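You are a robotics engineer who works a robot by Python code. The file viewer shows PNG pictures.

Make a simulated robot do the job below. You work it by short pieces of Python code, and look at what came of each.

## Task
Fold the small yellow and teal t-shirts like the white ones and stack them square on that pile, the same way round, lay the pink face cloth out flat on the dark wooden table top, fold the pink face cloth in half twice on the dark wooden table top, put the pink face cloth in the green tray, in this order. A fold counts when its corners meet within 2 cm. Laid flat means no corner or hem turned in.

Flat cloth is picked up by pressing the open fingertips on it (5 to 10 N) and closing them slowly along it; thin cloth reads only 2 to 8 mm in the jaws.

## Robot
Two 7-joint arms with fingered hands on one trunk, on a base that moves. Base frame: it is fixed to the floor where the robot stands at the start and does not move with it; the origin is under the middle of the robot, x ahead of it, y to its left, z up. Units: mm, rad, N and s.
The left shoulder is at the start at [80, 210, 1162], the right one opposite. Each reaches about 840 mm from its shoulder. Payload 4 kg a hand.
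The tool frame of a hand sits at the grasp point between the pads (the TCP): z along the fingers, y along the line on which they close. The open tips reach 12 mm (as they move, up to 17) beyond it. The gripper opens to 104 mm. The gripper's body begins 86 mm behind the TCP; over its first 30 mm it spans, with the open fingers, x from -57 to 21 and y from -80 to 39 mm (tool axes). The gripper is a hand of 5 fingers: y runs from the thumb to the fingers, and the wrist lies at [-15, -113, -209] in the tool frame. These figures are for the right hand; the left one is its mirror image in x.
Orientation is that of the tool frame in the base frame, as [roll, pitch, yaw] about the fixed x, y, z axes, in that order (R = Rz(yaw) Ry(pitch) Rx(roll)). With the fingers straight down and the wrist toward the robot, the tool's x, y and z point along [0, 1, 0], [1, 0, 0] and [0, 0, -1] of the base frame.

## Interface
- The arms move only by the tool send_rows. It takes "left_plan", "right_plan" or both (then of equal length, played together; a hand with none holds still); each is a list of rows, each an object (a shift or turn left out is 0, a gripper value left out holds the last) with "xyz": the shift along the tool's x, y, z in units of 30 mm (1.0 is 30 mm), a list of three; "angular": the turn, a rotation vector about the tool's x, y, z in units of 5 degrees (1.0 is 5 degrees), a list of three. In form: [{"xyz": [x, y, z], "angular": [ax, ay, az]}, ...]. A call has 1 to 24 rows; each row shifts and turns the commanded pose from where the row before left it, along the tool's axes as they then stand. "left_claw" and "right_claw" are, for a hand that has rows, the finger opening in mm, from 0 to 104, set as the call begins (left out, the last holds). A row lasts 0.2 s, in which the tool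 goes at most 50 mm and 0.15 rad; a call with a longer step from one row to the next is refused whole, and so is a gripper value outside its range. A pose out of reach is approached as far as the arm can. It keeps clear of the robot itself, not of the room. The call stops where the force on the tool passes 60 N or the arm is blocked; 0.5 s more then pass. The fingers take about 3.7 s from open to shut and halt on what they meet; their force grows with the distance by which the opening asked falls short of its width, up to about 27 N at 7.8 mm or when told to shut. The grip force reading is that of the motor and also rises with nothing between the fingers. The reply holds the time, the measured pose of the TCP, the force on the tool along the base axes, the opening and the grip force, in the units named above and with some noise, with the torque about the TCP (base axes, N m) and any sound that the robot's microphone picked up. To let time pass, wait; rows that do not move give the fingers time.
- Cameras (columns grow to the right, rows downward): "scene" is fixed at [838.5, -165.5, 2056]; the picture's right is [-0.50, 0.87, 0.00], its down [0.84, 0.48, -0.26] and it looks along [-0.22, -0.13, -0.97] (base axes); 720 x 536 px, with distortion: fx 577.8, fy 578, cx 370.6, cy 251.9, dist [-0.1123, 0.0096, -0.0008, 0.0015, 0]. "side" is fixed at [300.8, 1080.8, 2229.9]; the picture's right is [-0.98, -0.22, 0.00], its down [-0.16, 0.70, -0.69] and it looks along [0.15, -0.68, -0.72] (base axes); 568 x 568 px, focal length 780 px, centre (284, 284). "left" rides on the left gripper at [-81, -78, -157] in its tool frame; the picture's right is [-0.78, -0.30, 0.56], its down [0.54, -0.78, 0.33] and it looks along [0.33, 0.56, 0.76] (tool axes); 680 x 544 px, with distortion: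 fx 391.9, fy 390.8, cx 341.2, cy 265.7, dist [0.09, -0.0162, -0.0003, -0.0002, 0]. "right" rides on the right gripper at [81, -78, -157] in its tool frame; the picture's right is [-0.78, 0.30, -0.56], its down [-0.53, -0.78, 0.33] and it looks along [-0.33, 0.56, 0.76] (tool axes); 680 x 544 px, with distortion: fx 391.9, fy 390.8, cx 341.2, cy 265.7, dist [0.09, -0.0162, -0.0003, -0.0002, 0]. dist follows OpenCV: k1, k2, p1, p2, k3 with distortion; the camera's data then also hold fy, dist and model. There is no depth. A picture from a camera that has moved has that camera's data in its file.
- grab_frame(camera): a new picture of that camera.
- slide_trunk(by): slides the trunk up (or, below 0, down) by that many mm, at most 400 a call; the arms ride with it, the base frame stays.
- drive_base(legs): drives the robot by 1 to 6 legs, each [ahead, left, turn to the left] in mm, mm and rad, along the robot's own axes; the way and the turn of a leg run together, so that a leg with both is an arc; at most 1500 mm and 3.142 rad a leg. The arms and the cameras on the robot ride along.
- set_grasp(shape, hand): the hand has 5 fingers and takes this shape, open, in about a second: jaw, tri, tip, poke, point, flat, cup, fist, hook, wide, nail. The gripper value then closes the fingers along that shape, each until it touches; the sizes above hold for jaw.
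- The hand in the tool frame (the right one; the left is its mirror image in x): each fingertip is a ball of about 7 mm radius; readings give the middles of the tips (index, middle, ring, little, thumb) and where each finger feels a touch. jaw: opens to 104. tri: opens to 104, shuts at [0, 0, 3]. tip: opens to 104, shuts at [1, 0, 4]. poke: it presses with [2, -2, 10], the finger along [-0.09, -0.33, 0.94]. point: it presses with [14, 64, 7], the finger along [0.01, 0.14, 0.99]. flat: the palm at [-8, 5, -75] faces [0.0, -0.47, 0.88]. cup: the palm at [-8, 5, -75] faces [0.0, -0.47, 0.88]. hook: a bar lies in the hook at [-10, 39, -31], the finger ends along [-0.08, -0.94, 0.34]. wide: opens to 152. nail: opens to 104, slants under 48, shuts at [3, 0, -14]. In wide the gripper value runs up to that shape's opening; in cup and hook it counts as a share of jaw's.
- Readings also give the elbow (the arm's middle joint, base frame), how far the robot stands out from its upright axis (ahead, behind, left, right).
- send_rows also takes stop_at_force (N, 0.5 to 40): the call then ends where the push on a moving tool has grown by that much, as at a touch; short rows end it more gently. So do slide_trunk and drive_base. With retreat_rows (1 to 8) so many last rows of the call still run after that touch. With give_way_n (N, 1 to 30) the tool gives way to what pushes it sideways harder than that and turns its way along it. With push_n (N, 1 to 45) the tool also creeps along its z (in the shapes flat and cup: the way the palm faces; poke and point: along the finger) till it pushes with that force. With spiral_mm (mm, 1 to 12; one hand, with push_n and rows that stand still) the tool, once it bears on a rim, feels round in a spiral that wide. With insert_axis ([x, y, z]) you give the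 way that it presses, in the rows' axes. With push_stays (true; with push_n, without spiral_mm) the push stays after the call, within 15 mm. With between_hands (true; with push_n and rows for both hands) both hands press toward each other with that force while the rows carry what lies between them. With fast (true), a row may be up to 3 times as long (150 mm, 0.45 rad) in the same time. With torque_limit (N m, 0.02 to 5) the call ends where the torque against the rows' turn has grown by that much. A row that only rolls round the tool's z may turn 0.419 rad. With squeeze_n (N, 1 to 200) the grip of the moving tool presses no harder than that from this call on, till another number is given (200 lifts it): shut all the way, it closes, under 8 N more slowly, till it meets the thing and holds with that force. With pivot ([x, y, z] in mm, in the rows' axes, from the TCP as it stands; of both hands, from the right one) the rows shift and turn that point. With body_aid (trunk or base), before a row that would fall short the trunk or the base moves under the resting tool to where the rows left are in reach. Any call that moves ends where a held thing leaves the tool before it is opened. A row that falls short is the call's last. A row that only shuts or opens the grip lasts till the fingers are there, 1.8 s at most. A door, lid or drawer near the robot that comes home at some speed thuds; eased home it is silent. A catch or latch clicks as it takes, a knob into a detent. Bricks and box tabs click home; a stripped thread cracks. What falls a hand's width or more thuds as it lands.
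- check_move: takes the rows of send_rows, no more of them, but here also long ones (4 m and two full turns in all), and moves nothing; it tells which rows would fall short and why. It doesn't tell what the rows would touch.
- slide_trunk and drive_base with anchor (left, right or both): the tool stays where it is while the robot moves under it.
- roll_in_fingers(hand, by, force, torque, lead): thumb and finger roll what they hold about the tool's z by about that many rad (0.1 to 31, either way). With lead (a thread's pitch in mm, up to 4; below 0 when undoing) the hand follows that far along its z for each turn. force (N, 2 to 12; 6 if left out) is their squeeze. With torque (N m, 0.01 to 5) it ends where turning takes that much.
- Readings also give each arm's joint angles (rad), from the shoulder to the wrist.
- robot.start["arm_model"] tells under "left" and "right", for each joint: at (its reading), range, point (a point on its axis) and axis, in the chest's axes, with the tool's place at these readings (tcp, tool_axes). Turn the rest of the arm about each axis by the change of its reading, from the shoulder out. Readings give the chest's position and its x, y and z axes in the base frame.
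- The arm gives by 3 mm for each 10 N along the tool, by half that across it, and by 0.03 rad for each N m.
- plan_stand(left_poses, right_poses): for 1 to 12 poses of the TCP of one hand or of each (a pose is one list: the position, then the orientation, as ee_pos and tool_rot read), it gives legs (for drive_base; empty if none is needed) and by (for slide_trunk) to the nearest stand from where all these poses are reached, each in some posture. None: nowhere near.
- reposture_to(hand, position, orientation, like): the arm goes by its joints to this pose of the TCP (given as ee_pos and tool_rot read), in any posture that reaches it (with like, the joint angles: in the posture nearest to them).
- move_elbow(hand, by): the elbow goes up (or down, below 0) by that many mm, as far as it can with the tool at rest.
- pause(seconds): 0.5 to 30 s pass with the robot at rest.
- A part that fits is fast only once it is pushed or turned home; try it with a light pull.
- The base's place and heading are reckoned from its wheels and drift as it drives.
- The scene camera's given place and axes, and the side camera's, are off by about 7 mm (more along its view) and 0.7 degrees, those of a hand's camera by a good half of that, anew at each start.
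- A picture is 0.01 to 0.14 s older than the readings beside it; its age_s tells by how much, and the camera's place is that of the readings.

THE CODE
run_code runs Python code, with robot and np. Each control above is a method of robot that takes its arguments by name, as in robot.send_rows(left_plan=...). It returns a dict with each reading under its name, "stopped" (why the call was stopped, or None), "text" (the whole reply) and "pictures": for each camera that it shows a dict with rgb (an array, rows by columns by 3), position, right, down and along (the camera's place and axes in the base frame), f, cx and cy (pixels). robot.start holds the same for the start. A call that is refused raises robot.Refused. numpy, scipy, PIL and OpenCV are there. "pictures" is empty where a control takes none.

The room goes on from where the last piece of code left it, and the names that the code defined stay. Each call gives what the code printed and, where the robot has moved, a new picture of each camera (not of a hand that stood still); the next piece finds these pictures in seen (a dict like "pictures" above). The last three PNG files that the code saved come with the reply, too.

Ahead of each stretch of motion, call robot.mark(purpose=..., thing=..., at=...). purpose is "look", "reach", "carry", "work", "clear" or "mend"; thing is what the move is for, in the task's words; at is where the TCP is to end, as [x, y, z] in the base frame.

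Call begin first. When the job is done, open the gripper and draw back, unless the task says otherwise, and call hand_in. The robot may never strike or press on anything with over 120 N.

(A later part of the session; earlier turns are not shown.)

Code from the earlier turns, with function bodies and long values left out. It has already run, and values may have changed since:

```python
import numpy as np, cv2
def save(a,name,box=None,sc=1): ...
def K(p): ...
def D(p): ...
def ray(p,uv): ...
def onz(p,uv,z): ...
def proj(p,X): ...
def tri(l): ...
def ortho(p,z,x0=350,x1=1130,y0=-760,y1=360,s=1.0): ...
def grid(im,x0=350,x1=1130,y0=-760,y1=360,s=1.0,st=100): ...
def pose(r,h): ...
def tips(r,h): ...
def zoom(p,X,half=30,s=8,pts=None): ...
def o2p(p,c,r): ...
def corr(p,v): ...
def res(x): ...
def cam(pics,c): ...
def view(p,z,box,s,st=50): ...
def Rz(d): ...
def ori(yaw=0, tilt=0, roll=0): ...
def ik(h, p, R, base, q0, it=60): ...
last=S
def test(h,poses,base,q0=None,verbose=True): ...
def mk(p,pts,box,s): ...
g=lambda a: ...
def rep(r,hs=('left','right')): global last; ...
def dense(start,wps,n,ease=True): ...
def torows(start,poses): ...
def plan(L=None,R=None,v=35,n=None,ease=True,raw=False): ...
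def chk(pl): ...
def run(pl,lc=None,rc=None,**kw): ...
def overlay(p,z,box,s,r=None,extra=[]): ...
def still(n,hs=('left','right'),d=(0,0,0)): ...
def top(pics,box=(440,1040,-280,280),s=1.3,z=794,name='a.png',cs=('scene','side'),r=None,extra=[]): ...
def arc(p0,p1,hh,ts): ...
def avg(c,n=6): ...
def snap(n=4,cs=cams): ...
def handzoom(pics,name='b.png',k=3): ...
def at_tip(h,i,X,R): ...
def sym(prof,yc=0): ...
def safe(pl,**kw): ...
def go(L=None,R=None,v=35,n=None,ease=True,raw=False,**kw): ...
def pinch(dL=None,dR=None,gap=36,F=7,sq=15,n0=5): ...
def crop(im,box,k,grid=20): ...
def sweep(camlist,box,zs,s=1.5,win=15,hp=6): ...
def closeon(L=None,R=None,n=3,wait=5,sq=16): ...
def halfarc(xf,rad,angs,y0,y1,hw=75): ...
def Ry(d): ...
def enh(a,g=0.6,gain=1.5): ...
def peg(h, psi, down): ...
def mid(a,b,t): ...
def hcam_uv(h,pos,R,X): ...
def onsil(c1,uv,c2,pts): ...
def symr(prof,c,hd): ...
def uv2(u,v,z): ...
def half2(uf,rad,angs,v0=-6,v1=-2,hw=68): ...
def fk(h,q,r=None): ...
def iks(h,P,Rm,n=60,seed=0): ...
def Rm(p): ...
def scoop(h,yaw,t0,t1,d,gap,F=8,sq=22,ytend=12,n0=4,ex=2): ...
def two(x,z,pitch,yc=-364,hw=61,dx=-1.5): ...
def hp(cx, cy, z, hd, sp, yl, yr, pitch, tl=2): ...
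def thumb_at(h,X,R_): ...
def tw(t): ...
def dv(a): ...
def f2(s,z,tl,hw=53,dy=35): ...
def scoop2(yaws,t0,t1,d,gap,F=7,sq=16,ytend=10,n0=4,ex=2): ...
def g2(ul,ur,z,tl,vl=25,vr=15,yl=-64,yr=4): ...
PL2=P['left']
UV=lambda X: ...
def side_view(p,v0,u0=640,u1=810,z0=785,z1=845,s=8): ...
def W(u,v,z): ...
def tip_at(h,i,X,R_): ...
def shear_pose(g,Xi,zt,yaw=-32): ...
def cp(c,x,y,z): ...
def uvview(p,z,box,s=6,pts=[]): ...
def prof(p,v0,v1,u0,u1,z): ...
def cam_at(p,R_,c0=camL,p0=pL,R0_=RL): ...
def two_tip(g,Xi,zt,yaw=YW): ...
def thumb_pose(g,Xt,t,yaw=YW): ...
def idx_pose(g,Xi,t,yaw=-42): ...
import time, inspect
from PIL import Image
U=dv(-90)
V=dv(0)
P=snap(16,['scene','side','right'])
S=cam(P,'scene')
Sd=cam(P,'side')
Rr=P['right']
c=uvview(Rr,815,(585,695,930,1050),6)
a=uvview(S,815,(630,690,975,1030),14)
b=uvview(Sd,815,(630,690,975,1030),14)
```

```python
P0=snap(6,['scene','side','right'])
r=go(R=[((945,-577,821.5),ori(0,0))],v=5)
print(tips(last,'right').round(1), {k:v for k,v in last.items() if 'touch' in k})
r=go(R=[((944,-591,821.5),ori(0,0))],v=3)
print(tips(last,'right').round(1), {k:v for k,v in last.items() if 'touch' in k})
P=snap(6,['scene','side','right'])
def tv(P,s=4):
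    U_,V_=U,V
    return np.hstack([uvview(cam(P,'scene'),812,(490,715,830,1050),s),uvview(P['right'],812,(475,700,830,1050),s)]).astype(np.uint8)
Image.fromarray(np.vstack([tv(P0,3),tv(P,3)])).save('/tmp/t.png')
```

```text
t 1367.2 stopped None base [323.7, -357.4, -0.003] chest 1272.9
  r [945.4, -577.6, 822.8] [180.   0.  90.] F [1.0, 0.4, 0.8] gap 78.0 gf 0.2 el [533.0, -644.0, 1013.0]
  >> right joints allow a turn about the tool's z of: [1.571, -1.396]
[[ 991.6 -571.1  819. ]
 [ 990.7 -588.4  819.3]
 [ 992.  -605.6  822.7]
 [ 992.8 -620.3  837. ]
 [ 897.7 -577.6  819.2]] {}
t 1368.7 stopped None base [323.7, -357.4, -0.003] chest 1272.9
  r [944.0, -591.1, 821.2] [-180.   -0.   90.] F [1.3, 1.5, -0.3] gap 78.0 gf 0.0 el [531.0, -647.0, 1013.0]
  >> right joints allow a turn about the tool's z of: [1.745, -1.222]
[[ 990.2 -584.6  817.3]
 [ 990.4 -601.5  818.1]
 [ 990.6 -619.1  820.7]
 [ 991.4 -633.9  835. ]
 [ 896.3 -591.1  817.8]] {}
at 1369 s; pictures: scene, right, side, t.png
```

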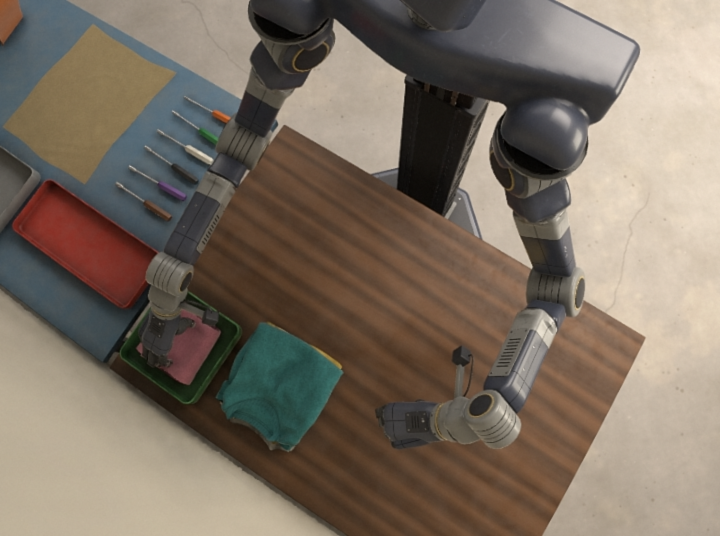

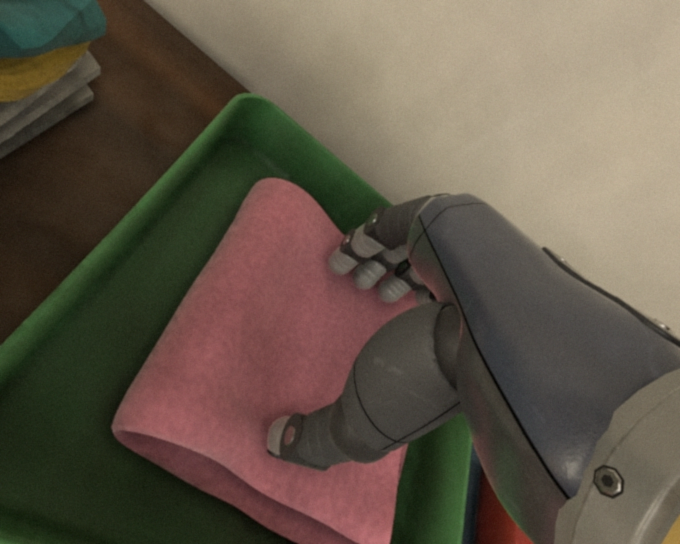

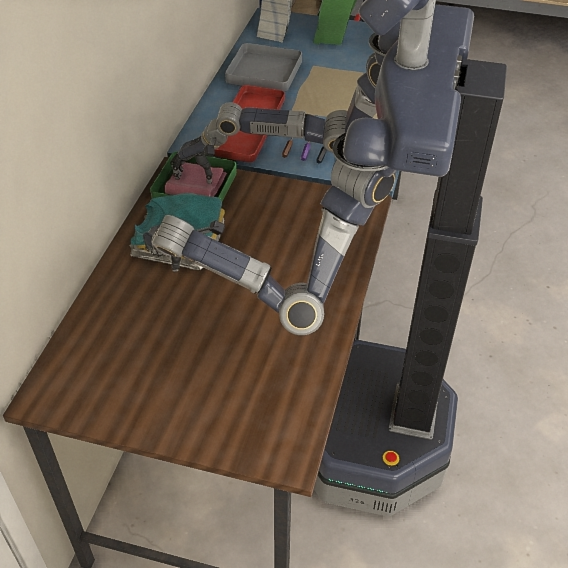

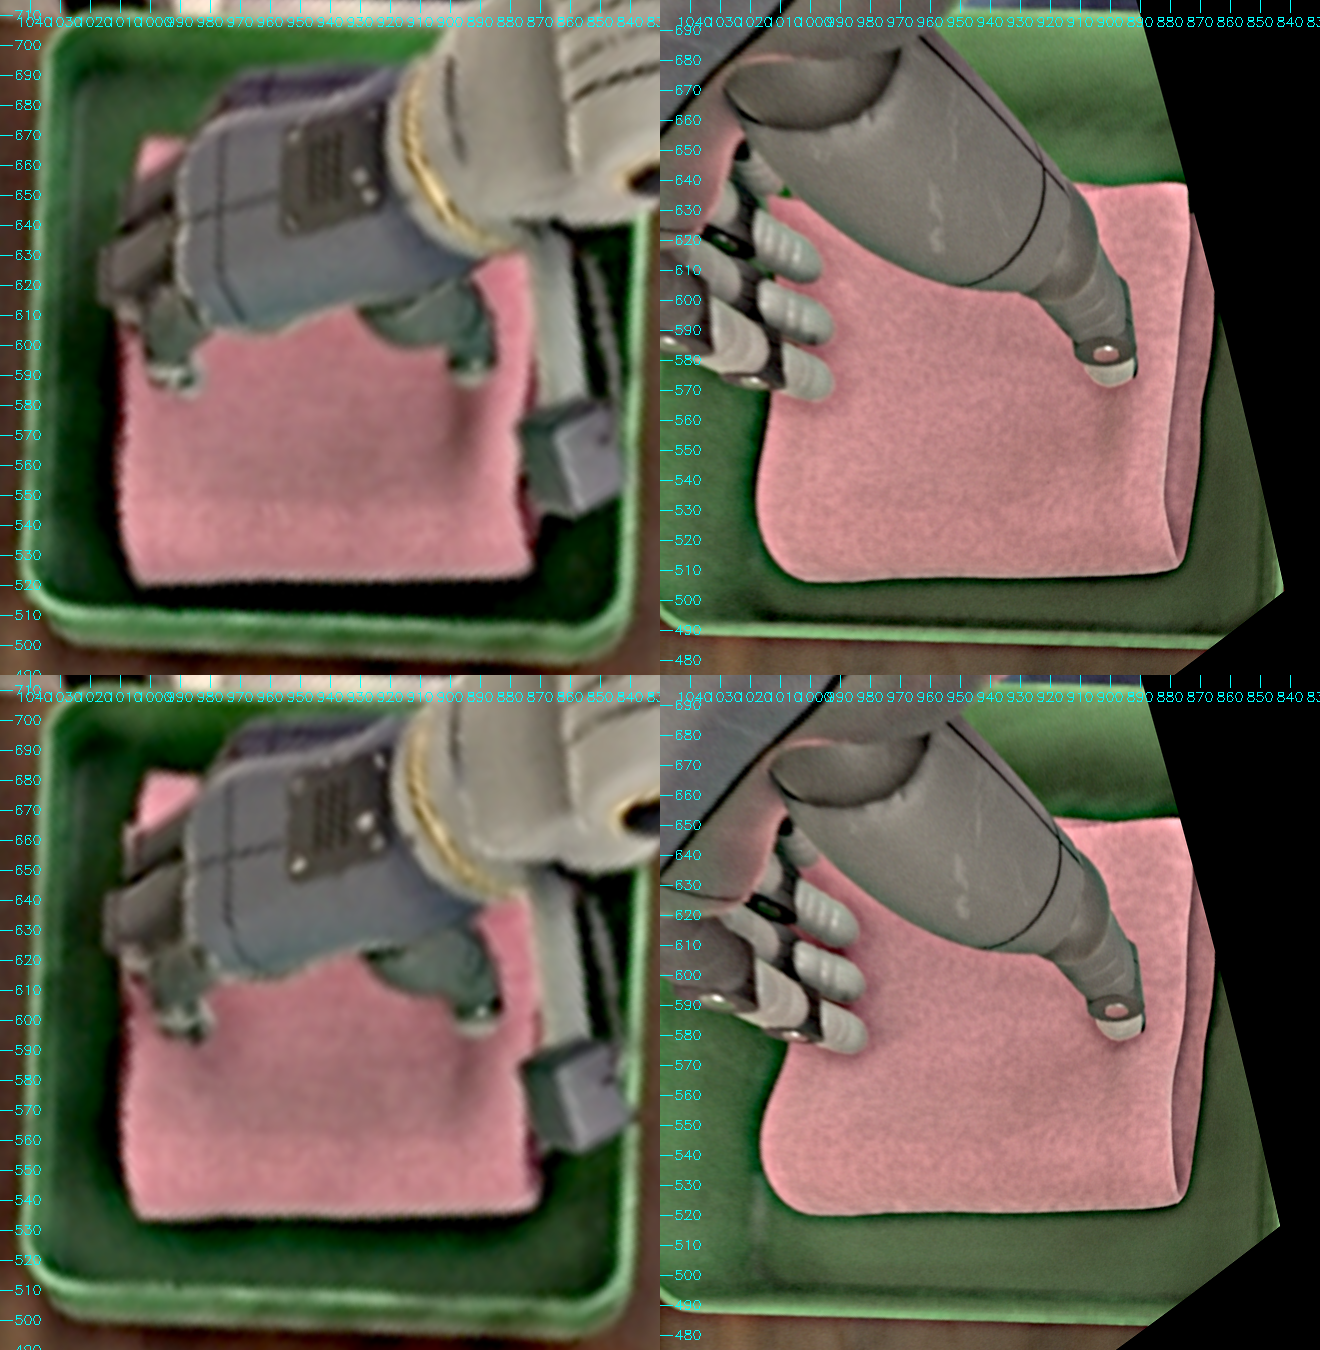

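```python
r=go(R=[((942,-613,821.5),ori(0,0))],v=3)
print(tips(last,'right').round(1))
P=snap(12,['scene','side','right'])
def cv_(P,s=10,z=812):
    return np.hstack([uvview(cam(P,'scene'),z,(650,720,960,1045),s),uvview(cam(P,'side'),z,(650,720,960,1045),s)]).astype(np.uint8)
Image.fromarray(cv_(P)).save('/tmp/t2.png')
Image.fromarray(tv(P,4)).save('/tmp/t.png')
```

```text
t 1371.2 stopped None base [323.7, -357.4, -0.003] chest 1273.2
  r [942.4, -612.7, 821.3] [-180.   -0.   90.] F [2.0, 2.2, 0.8] gap 71.4 gf 2.0 el [528.0, -656.0, 1014.0]
  >> right joints allow a turn about the tool's z of: [1.745, -1.222]
[[ 986.3 -606.3  815.8]
 [ 985.4 -624.   817.7]
 [ 983.6 -640.8  821.5]
 [ 985.2 -655.9  832.3]
 [ 904.5 -613.3  816.5]]
at 1371 s; pictures: scene, right, side, t2.png, t.png
```

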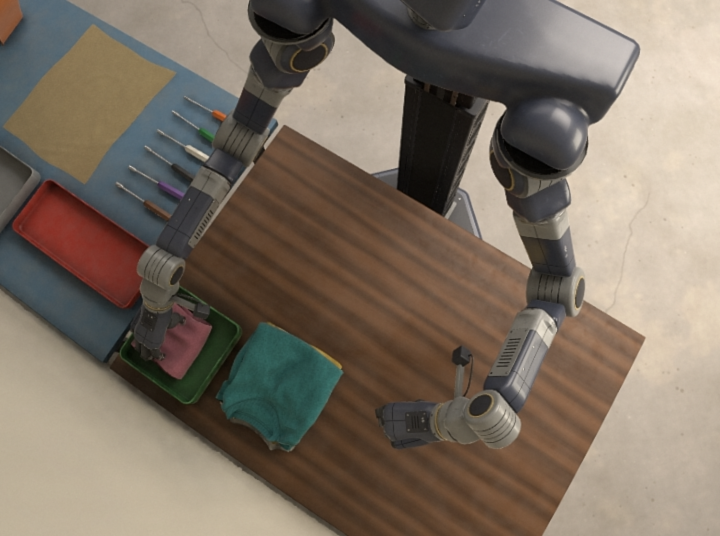

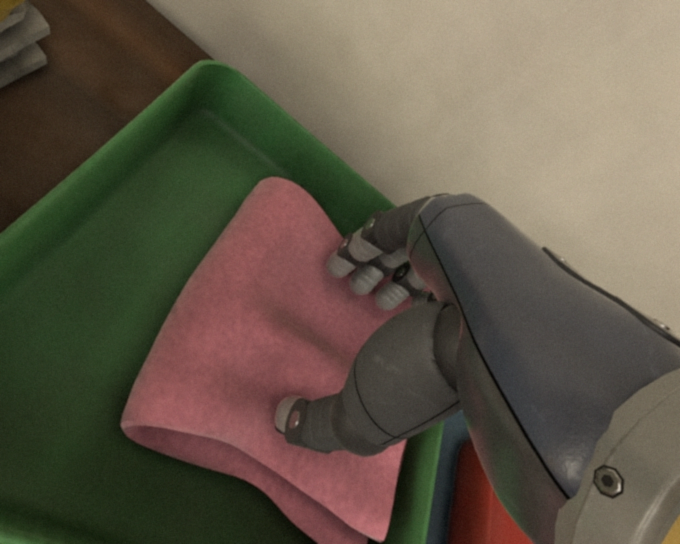

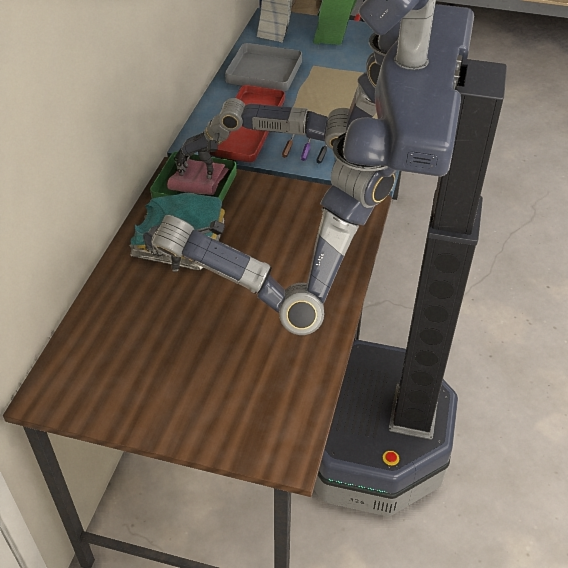

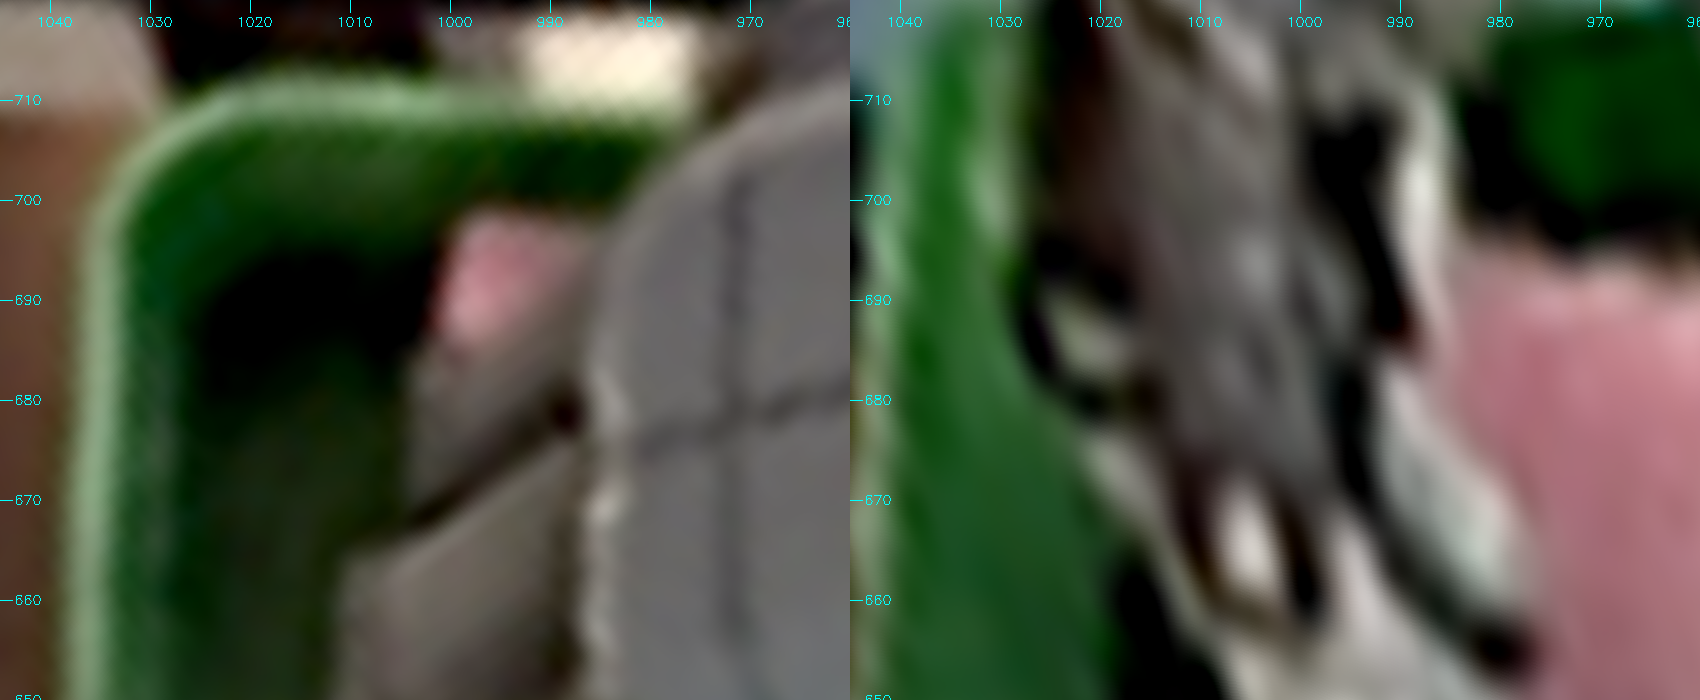

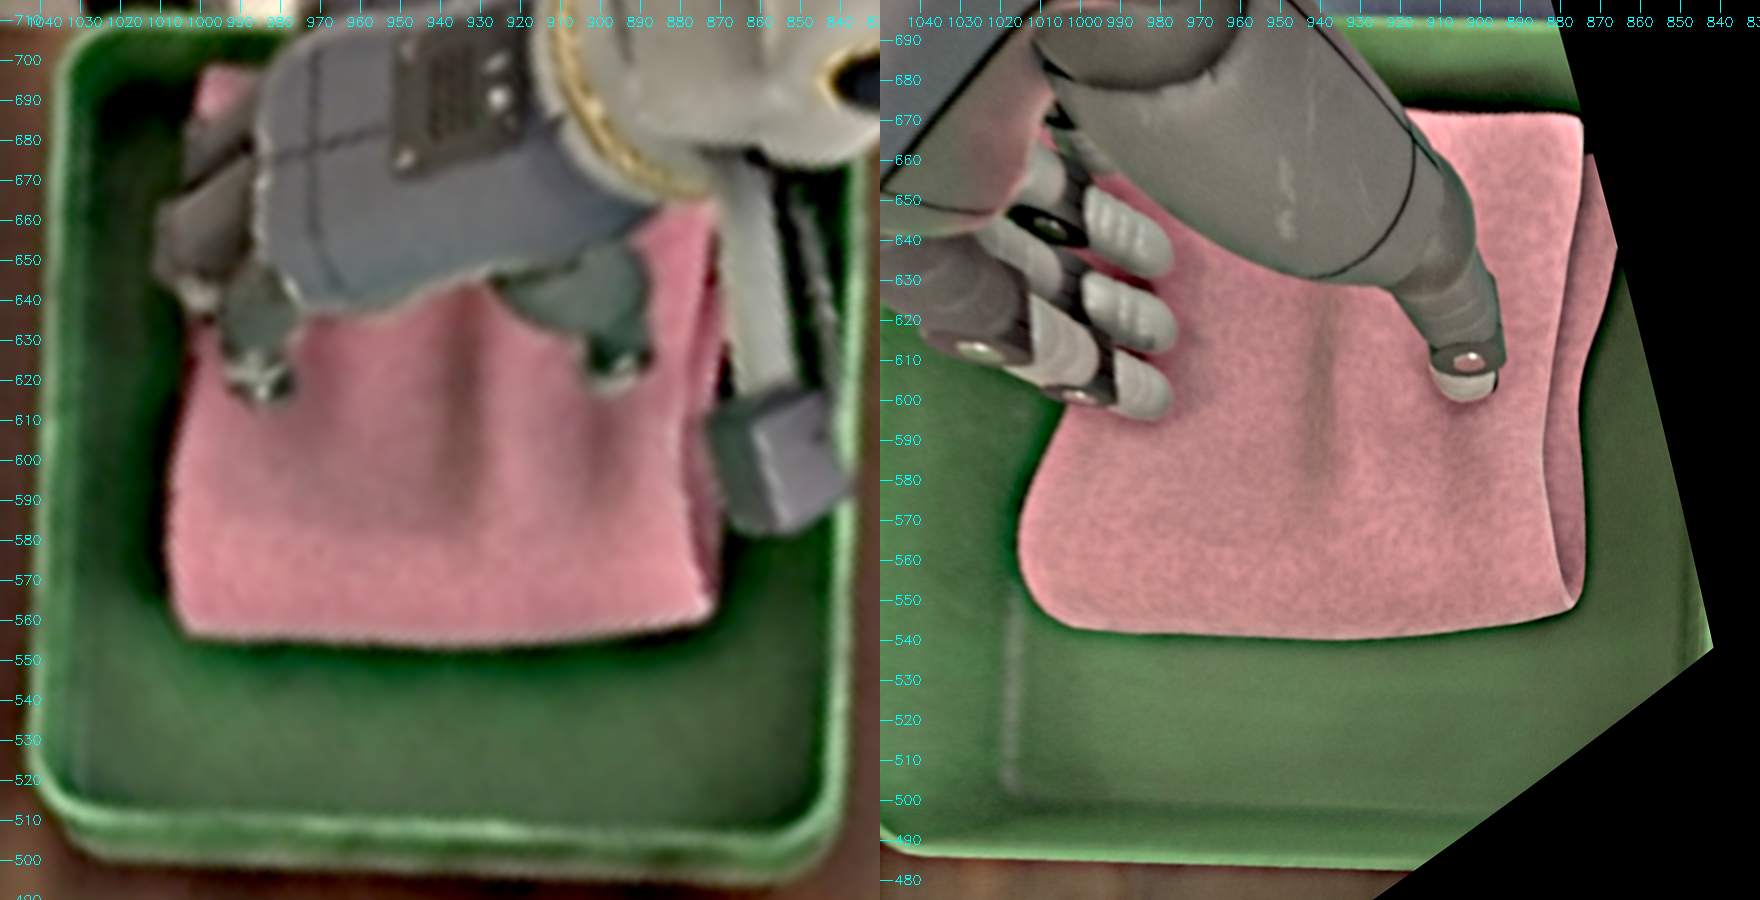

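```python
robot.mark(purpose='clear',thing='pink face cloth',at=[915,-715,895])
r=go(R=[((942,-613,830),ori(0,0))],n=4,rc=80)
r=go(R=[((940,-615,865),ori(0,0)),((928,-660,892),ori(0,0)),((915,-715,895),ori(0,0))],v=22)
P=snap(16,['scene','side','right'])
Image.fromarray(cv_(P)).save('/tmp/t2.png')
Image.fromarray(crop(enh(P['right']['rgb'],.8,1.2),(100,150,320,420),4)).save('/tmp/c2.png')
```

```text
t 1372.2 stopped None base [323.7, -357.4, -0.003] chest 1273.2
  r [941.5, -613.6, 828.4] [180.   0.  90.] F [1.0, 0.6, -1.8] gap 79.8 gf 0.0 el [527.0, -657.0, 1014.0]
  >> right joints allow a turn about the tool's z of: [1.745, -1.222]
t 1374.6 stopped None base [323.7, -357.4, -0.003] chest 1273.3
  r [915.6, -715.1, 895.5] [180.   0.  90.] F [1.9, 0.9, -1.6] gap 79.8 gf 0.1 el [512.1, -691.0, 1023.0]
  >> right joints allow a turn about the tool's z of: [2.269, -1.396]
at 1375 s; pictures: scene, right, side, t2.png, c2.png
```

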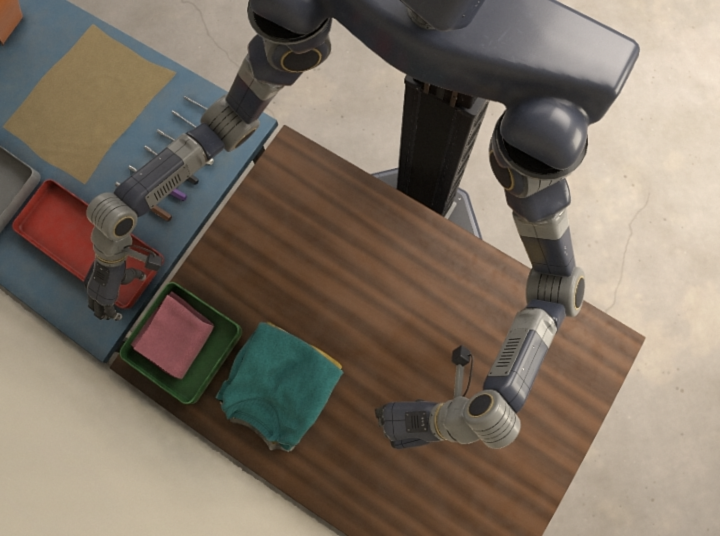

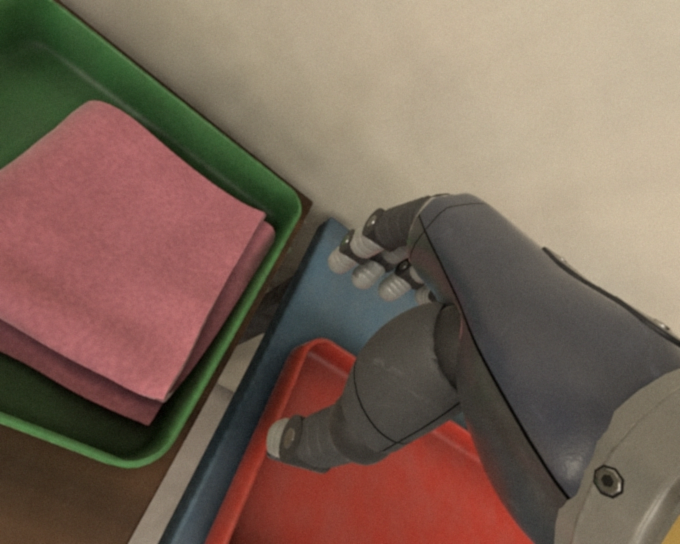

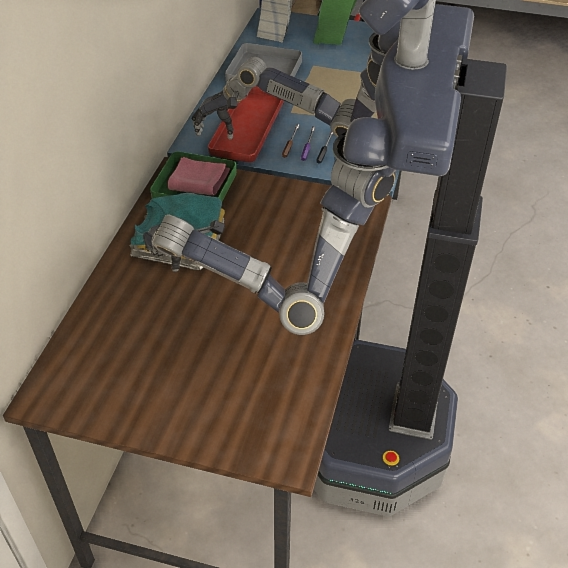

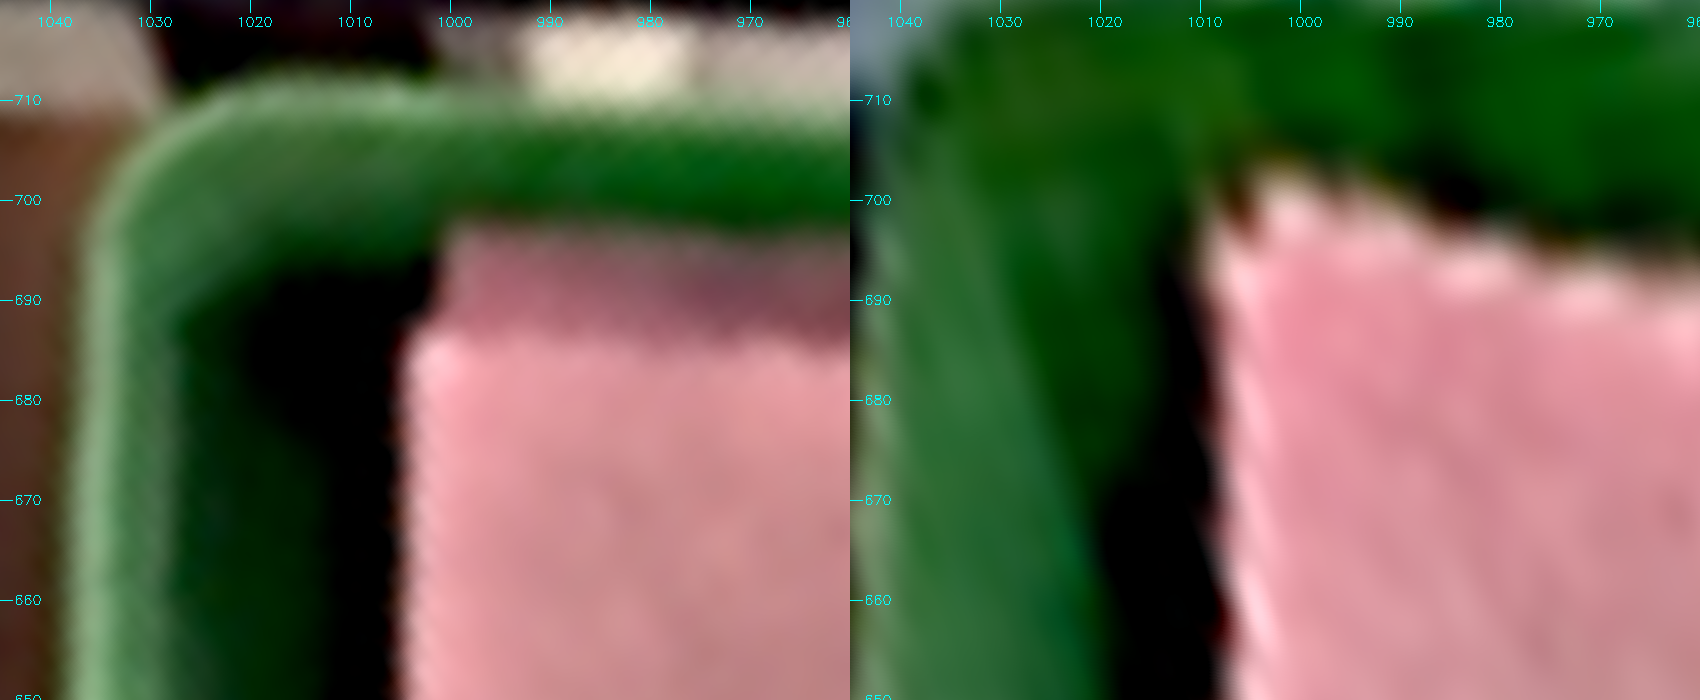

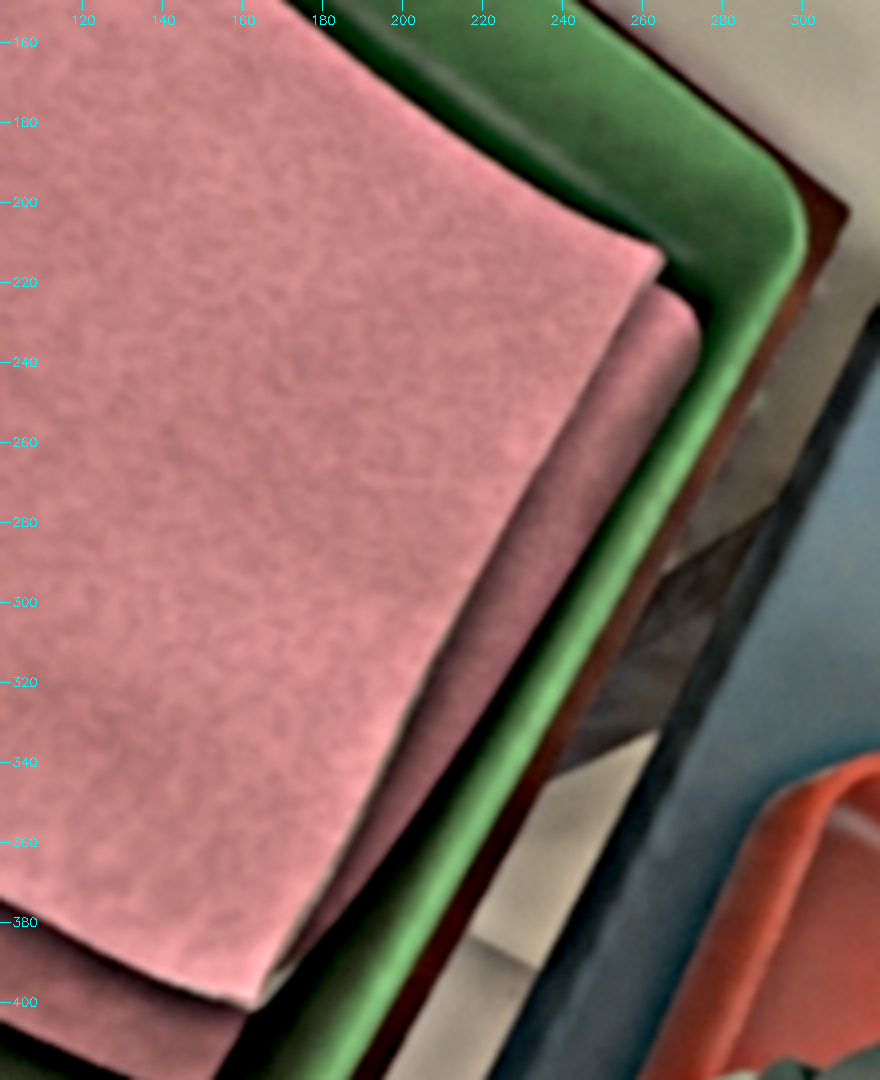

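```python
Rr=P['right']; S=cam(P,'scene'); Sd=cam(P,'side')
for n_,uv in (('t4',(265.5,213)),('t3sil',(274.5,236)),('t3sil2',(272.5,243)),('t3root',(263.5,220.5)),('n34',(163,401)),('n12',(149,426))):
    print(n_,[onz(Rr,uv,z).round(1).tolist() for z in (825,820,815,810,805,800)])
for uv in [(298,215),(280,248),(250,298),(200,385)]: print('rim',uv,onz(Rr,uv,835).round(1))
Image.fromarray(uvview(Rr,812,(640,700,950,1035),12).astype(np.uint8)).save('/tmp/u.png')
Image.fromarray(crop(enh(P['right']['rgb'],.6,1.4),(225,185,310,290),10,10)).save('/tmp/c3.png')
```

```text
t4 [[1004.5, -665.3, 825.0], [1008.1, -666.0, 820.0], [1011.8, -666.7, 815.0], [1015.5, -667.4, 810.0], [1019.2, -668.1, 805.0], [1022.9, -668.8, 800.0]]
t3sil [[992.5, -678.4, 825.0], [995.9, -679.4, 820.0], [999.3, -680.4, 815.0], [1002.8, -681.4, 810.0], [1006.2, -682.4, 805.0], [1009.6, -683.4, 800.0]]
t3sil2 [[986.7, -679.4, 825.0], [990.0, -680.5, 820.0], [993.3, -681.5, 815.0], [996.6, -682.5, 810.0], [999.9, -683.5, 805.0], [1003.2, -684.5, 800.0]]
t3root [[998.2, -666.6, 825.0], [1001.7, -667.4, 820.0], [1005.2, -668.1, 815.0], [1008.8, -668.9, 810.0], [1012.3, -669.6, 805.0], [1015.9, -670.3, 800.0]]
n34 [[870.8, -668.7, 825.0], [871.5, -669.5, 820.0], [872.3, -670.3, 815.0], [873.0, -671.1, 810.0], [873.7, -671.9, 805.0], [874.5, -672.7, 800.0]]
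n12 [[858.7, -669.0, 825.0], [859.1, -669.8, 820.0], [859.6, -670.6, 815.0], [860.1, -671.4, 810.0], [860.5, -672.2, 805.0], [861.0, -673.0, 800.0]]
rim (298, 215) [1012.  -684.1  835. ]
rim (280, 248) [ 980.1 -683.4  835. ]
rim (250, 298) [ 938.2 -681.1  835. ]
rim (200, 385) [ 882.6 -679.2  835. ]
at 1375 s; pictures: u.png, c3.png
```

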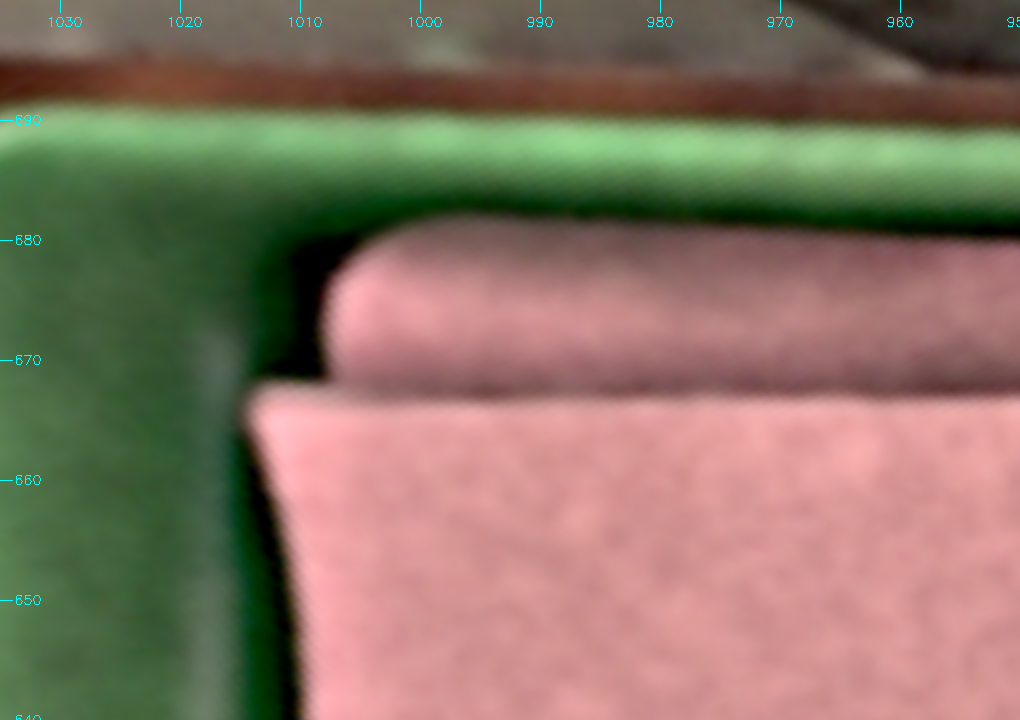

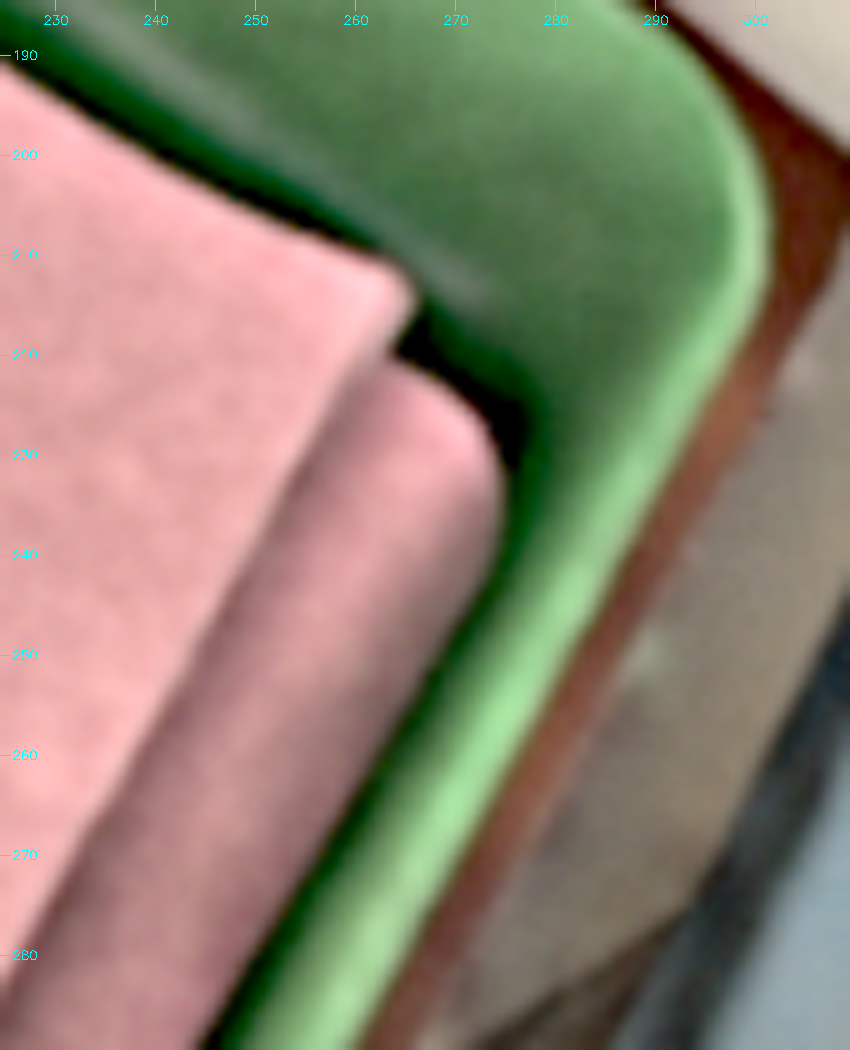

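```python
import os,glob
fs=sorted(glob.glob('/tmp/*.png')+glob.glob('*.png'),key=os.path.getmtime)
print([(os.path.basename(f),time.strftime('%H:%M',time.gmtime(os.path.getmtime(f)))) for f in fs][-60:])
g=globals()
pic=[k for k,v in g.items() if isinstance(v,dict) and ('rgb' in v or any(isinstance(x,dict) and 'rgb' in x for x in v.values()))]
print(pic)
```

```text
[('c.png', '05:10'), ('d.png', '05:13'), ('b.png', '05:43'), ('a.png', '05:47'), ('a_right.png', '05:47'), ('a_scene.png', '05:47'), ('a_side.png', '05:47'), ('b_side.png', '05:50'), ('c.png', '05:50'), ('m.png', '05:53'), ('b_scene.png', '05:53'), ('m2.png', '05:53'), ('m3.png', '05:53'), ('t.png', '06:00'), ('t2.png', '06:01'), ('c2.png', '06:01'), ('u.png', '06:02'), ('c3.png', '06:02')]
['seen', 'S', 'P', 'sc', 'sd', 'g', 'P1', 'pics', 'Cs', 'Cd', 'Cl', 'Cr', 'cl', 'cr', 'cs_', 'cd', 'Rr', 'cl2', 'cr2', 'P2', 'csc', 'p1', 'cl1', 'cr1', 'csd', 'cl0', 'cs', 'PL2', 'p0', 'camL', 'Pr', 'Sd', 'P0']
at 1375 s; pictures: none, as the robot has not moved
```

```python
ims=[]
for k in ['sc','P1','pics','Cs','cs_','P2','csc','p1','cs','PL2','p0','Pr','Cl','Cr','cl','cr','cl2','cr2','cl1','cr1','cl0','camL']:
    v=globals()[k]
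    if 'rgb' not in v: v=v.get('scene',list(v.values())[0])
    im=cv2.resize(np.asarray(v['rgb']).astype(np.uint8),(300,230),interpolation=cv2.INTER_AREA).copy()
    cv2.putText(im,k,(5,20),0,.7,(0,255,255),2); ims.append(im)
while len(ims)%6: ims.append(np.zeros_like(ims[0]))
Image.fromarray(np.vstack([np.hstack(ims[i:i+6]) for i in range(0,len(ims),6)])).save('/tmp/all.png')
```

```text
at 1375 s; pictures: all.png
```

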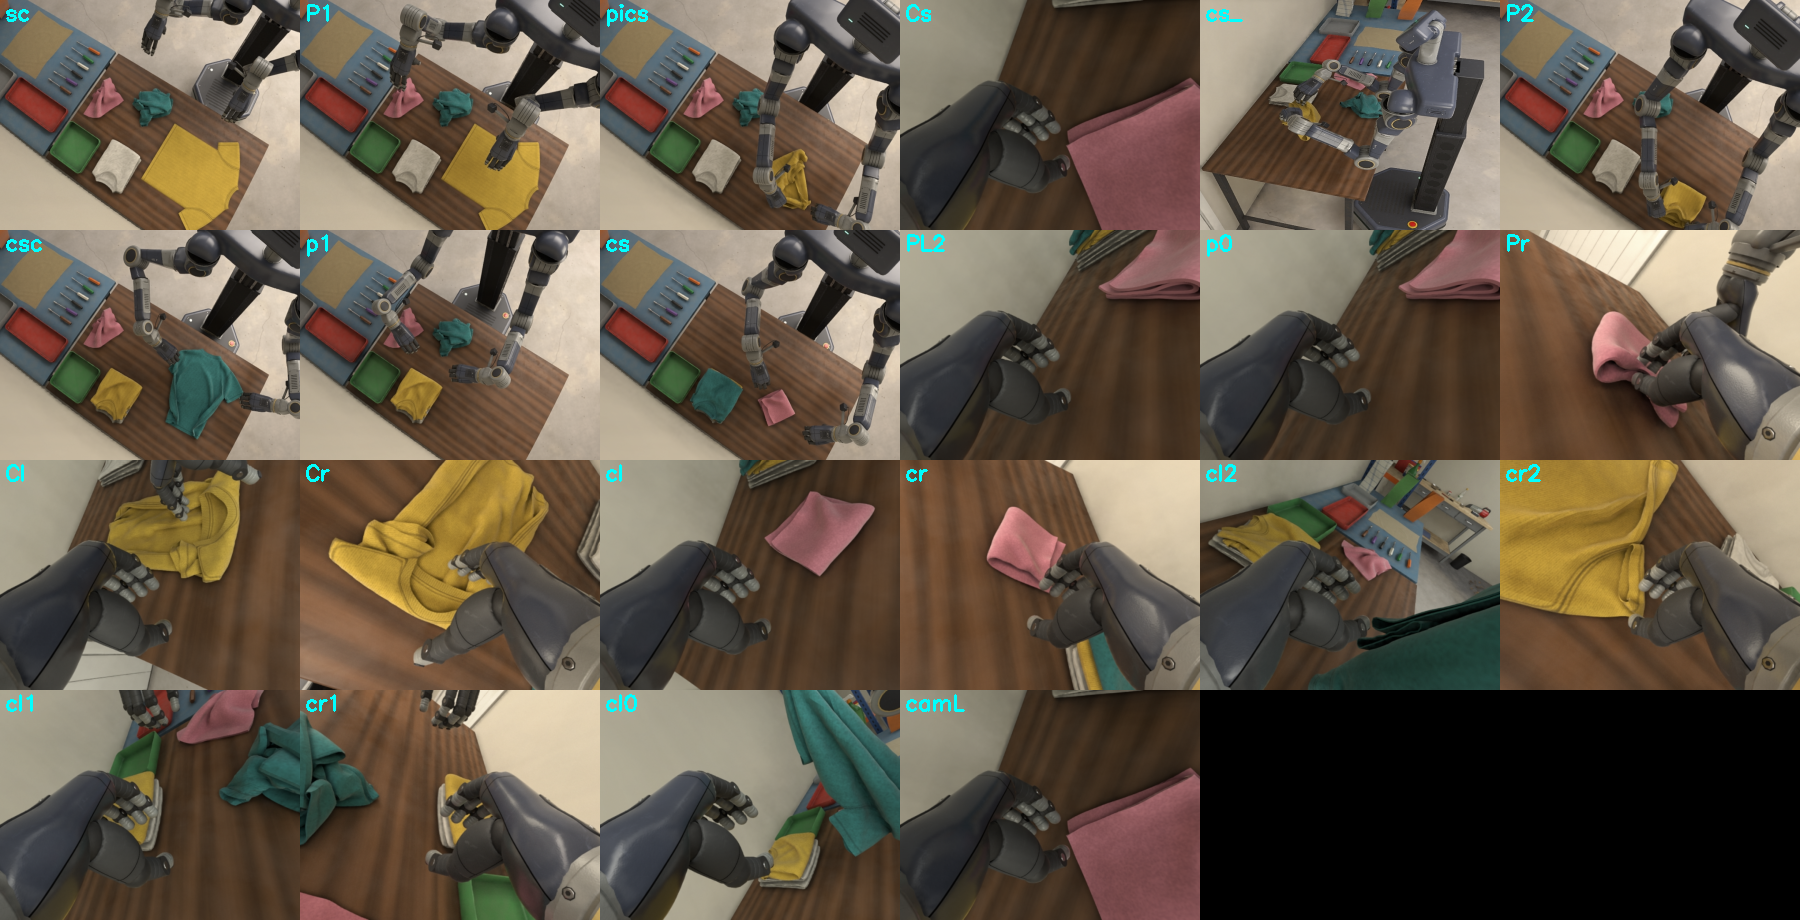

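```python
im=np.array(Image.open('/tmp/a_right.png').convert('RGB')).astype(np.float32)
g_=cv2.GaussianBlur(im[...,0],(0,0),1.3); d_=g_-cv2.GaussianBlur(g_,(0,0),7)
e=np.clip(128+d_*22,0,255).astype(np.uint8); e=np.dstack([e]*3)
A=crop(e,(180,350,440,500),4); B=crop(enh(im.astype(np.uint8),.9,1.2),(180,350,440,500),4)
Image.fromarray(np.vstack([A,B])).save('/tmp/h.png')
v=PL2 if 'rgb' in PL2 else PL2['left']
Image.fromarray(crop(enh(np.asarray(v['rgb']).astype(np.uint8),.7,1.3),(430,40,680,190),5)).save('/tmp/h2.png')
```

```text
at 1375 s; pictures: h.png, h2.png
```

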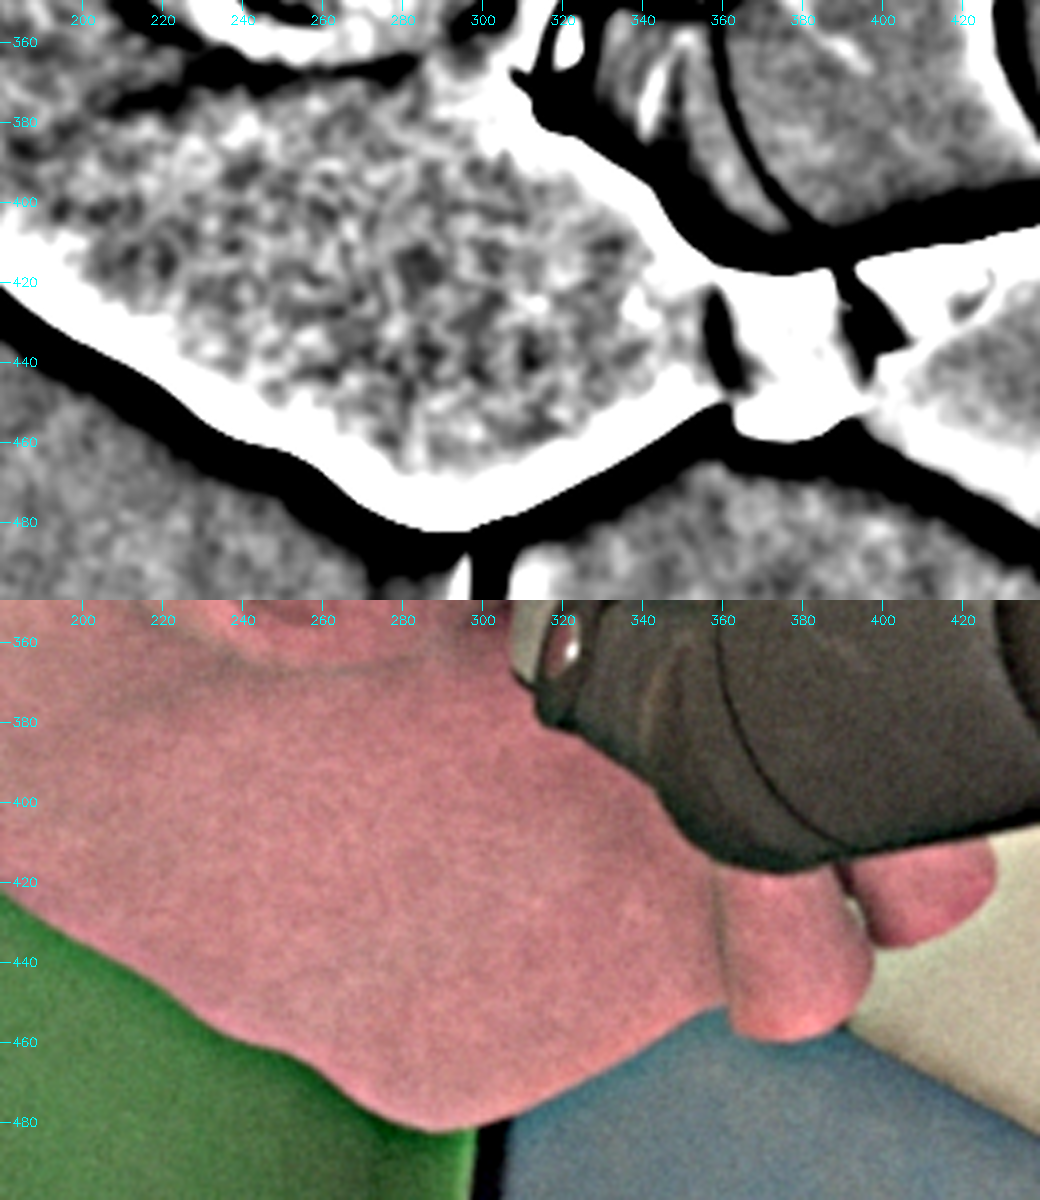

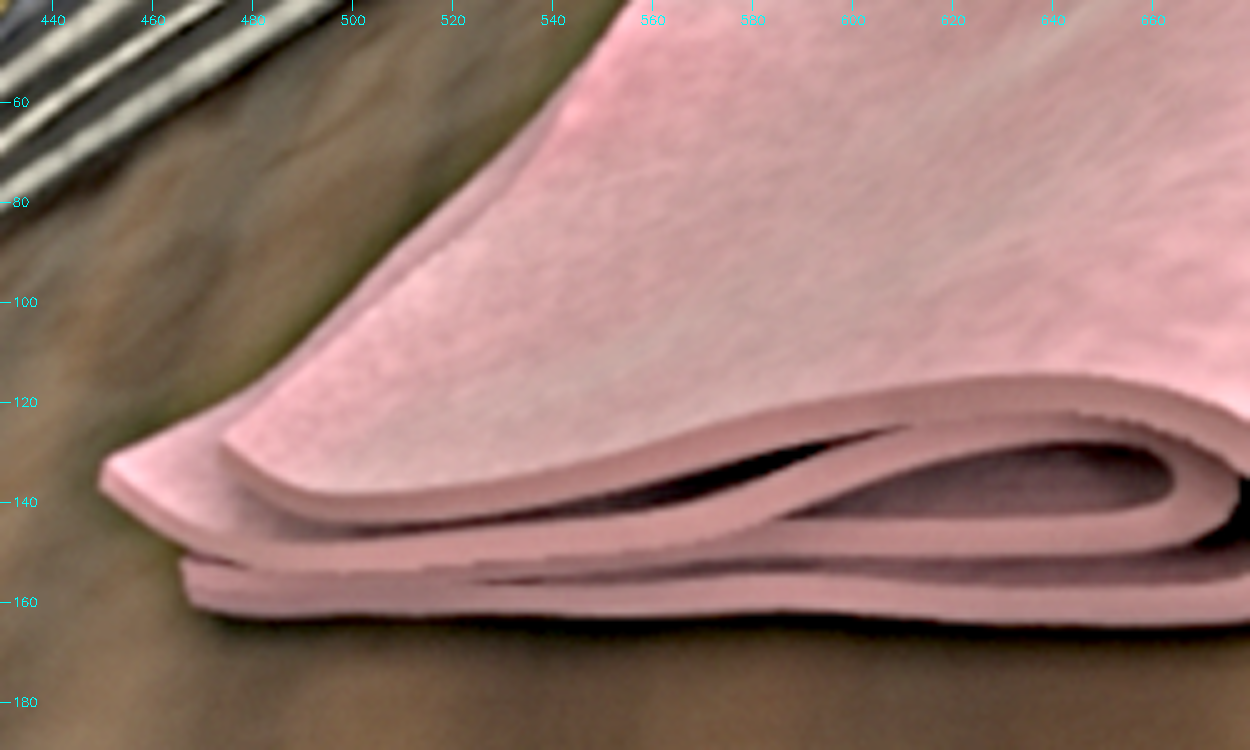

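```python
Image.fromarray(np.hstack([uvview(Rr,803,(530,700,835,1035),5),uvview(S,803,(545,715,835,1035),5)]).astype(np.uint8)).save('/tmp/u.png')
Image.fromarray(uvview(P0['right'],803,(490,660,835,1035),5).astype(np.uint8)).save('/tmp/u0.png')
print(Rr['position'],P0['right']['position'])
```

```text
[ 837.4 -633.1 1052.2] [ 866.9 -494.9  993.9]
at 1375 s; pictures: u.png, u0.png
```

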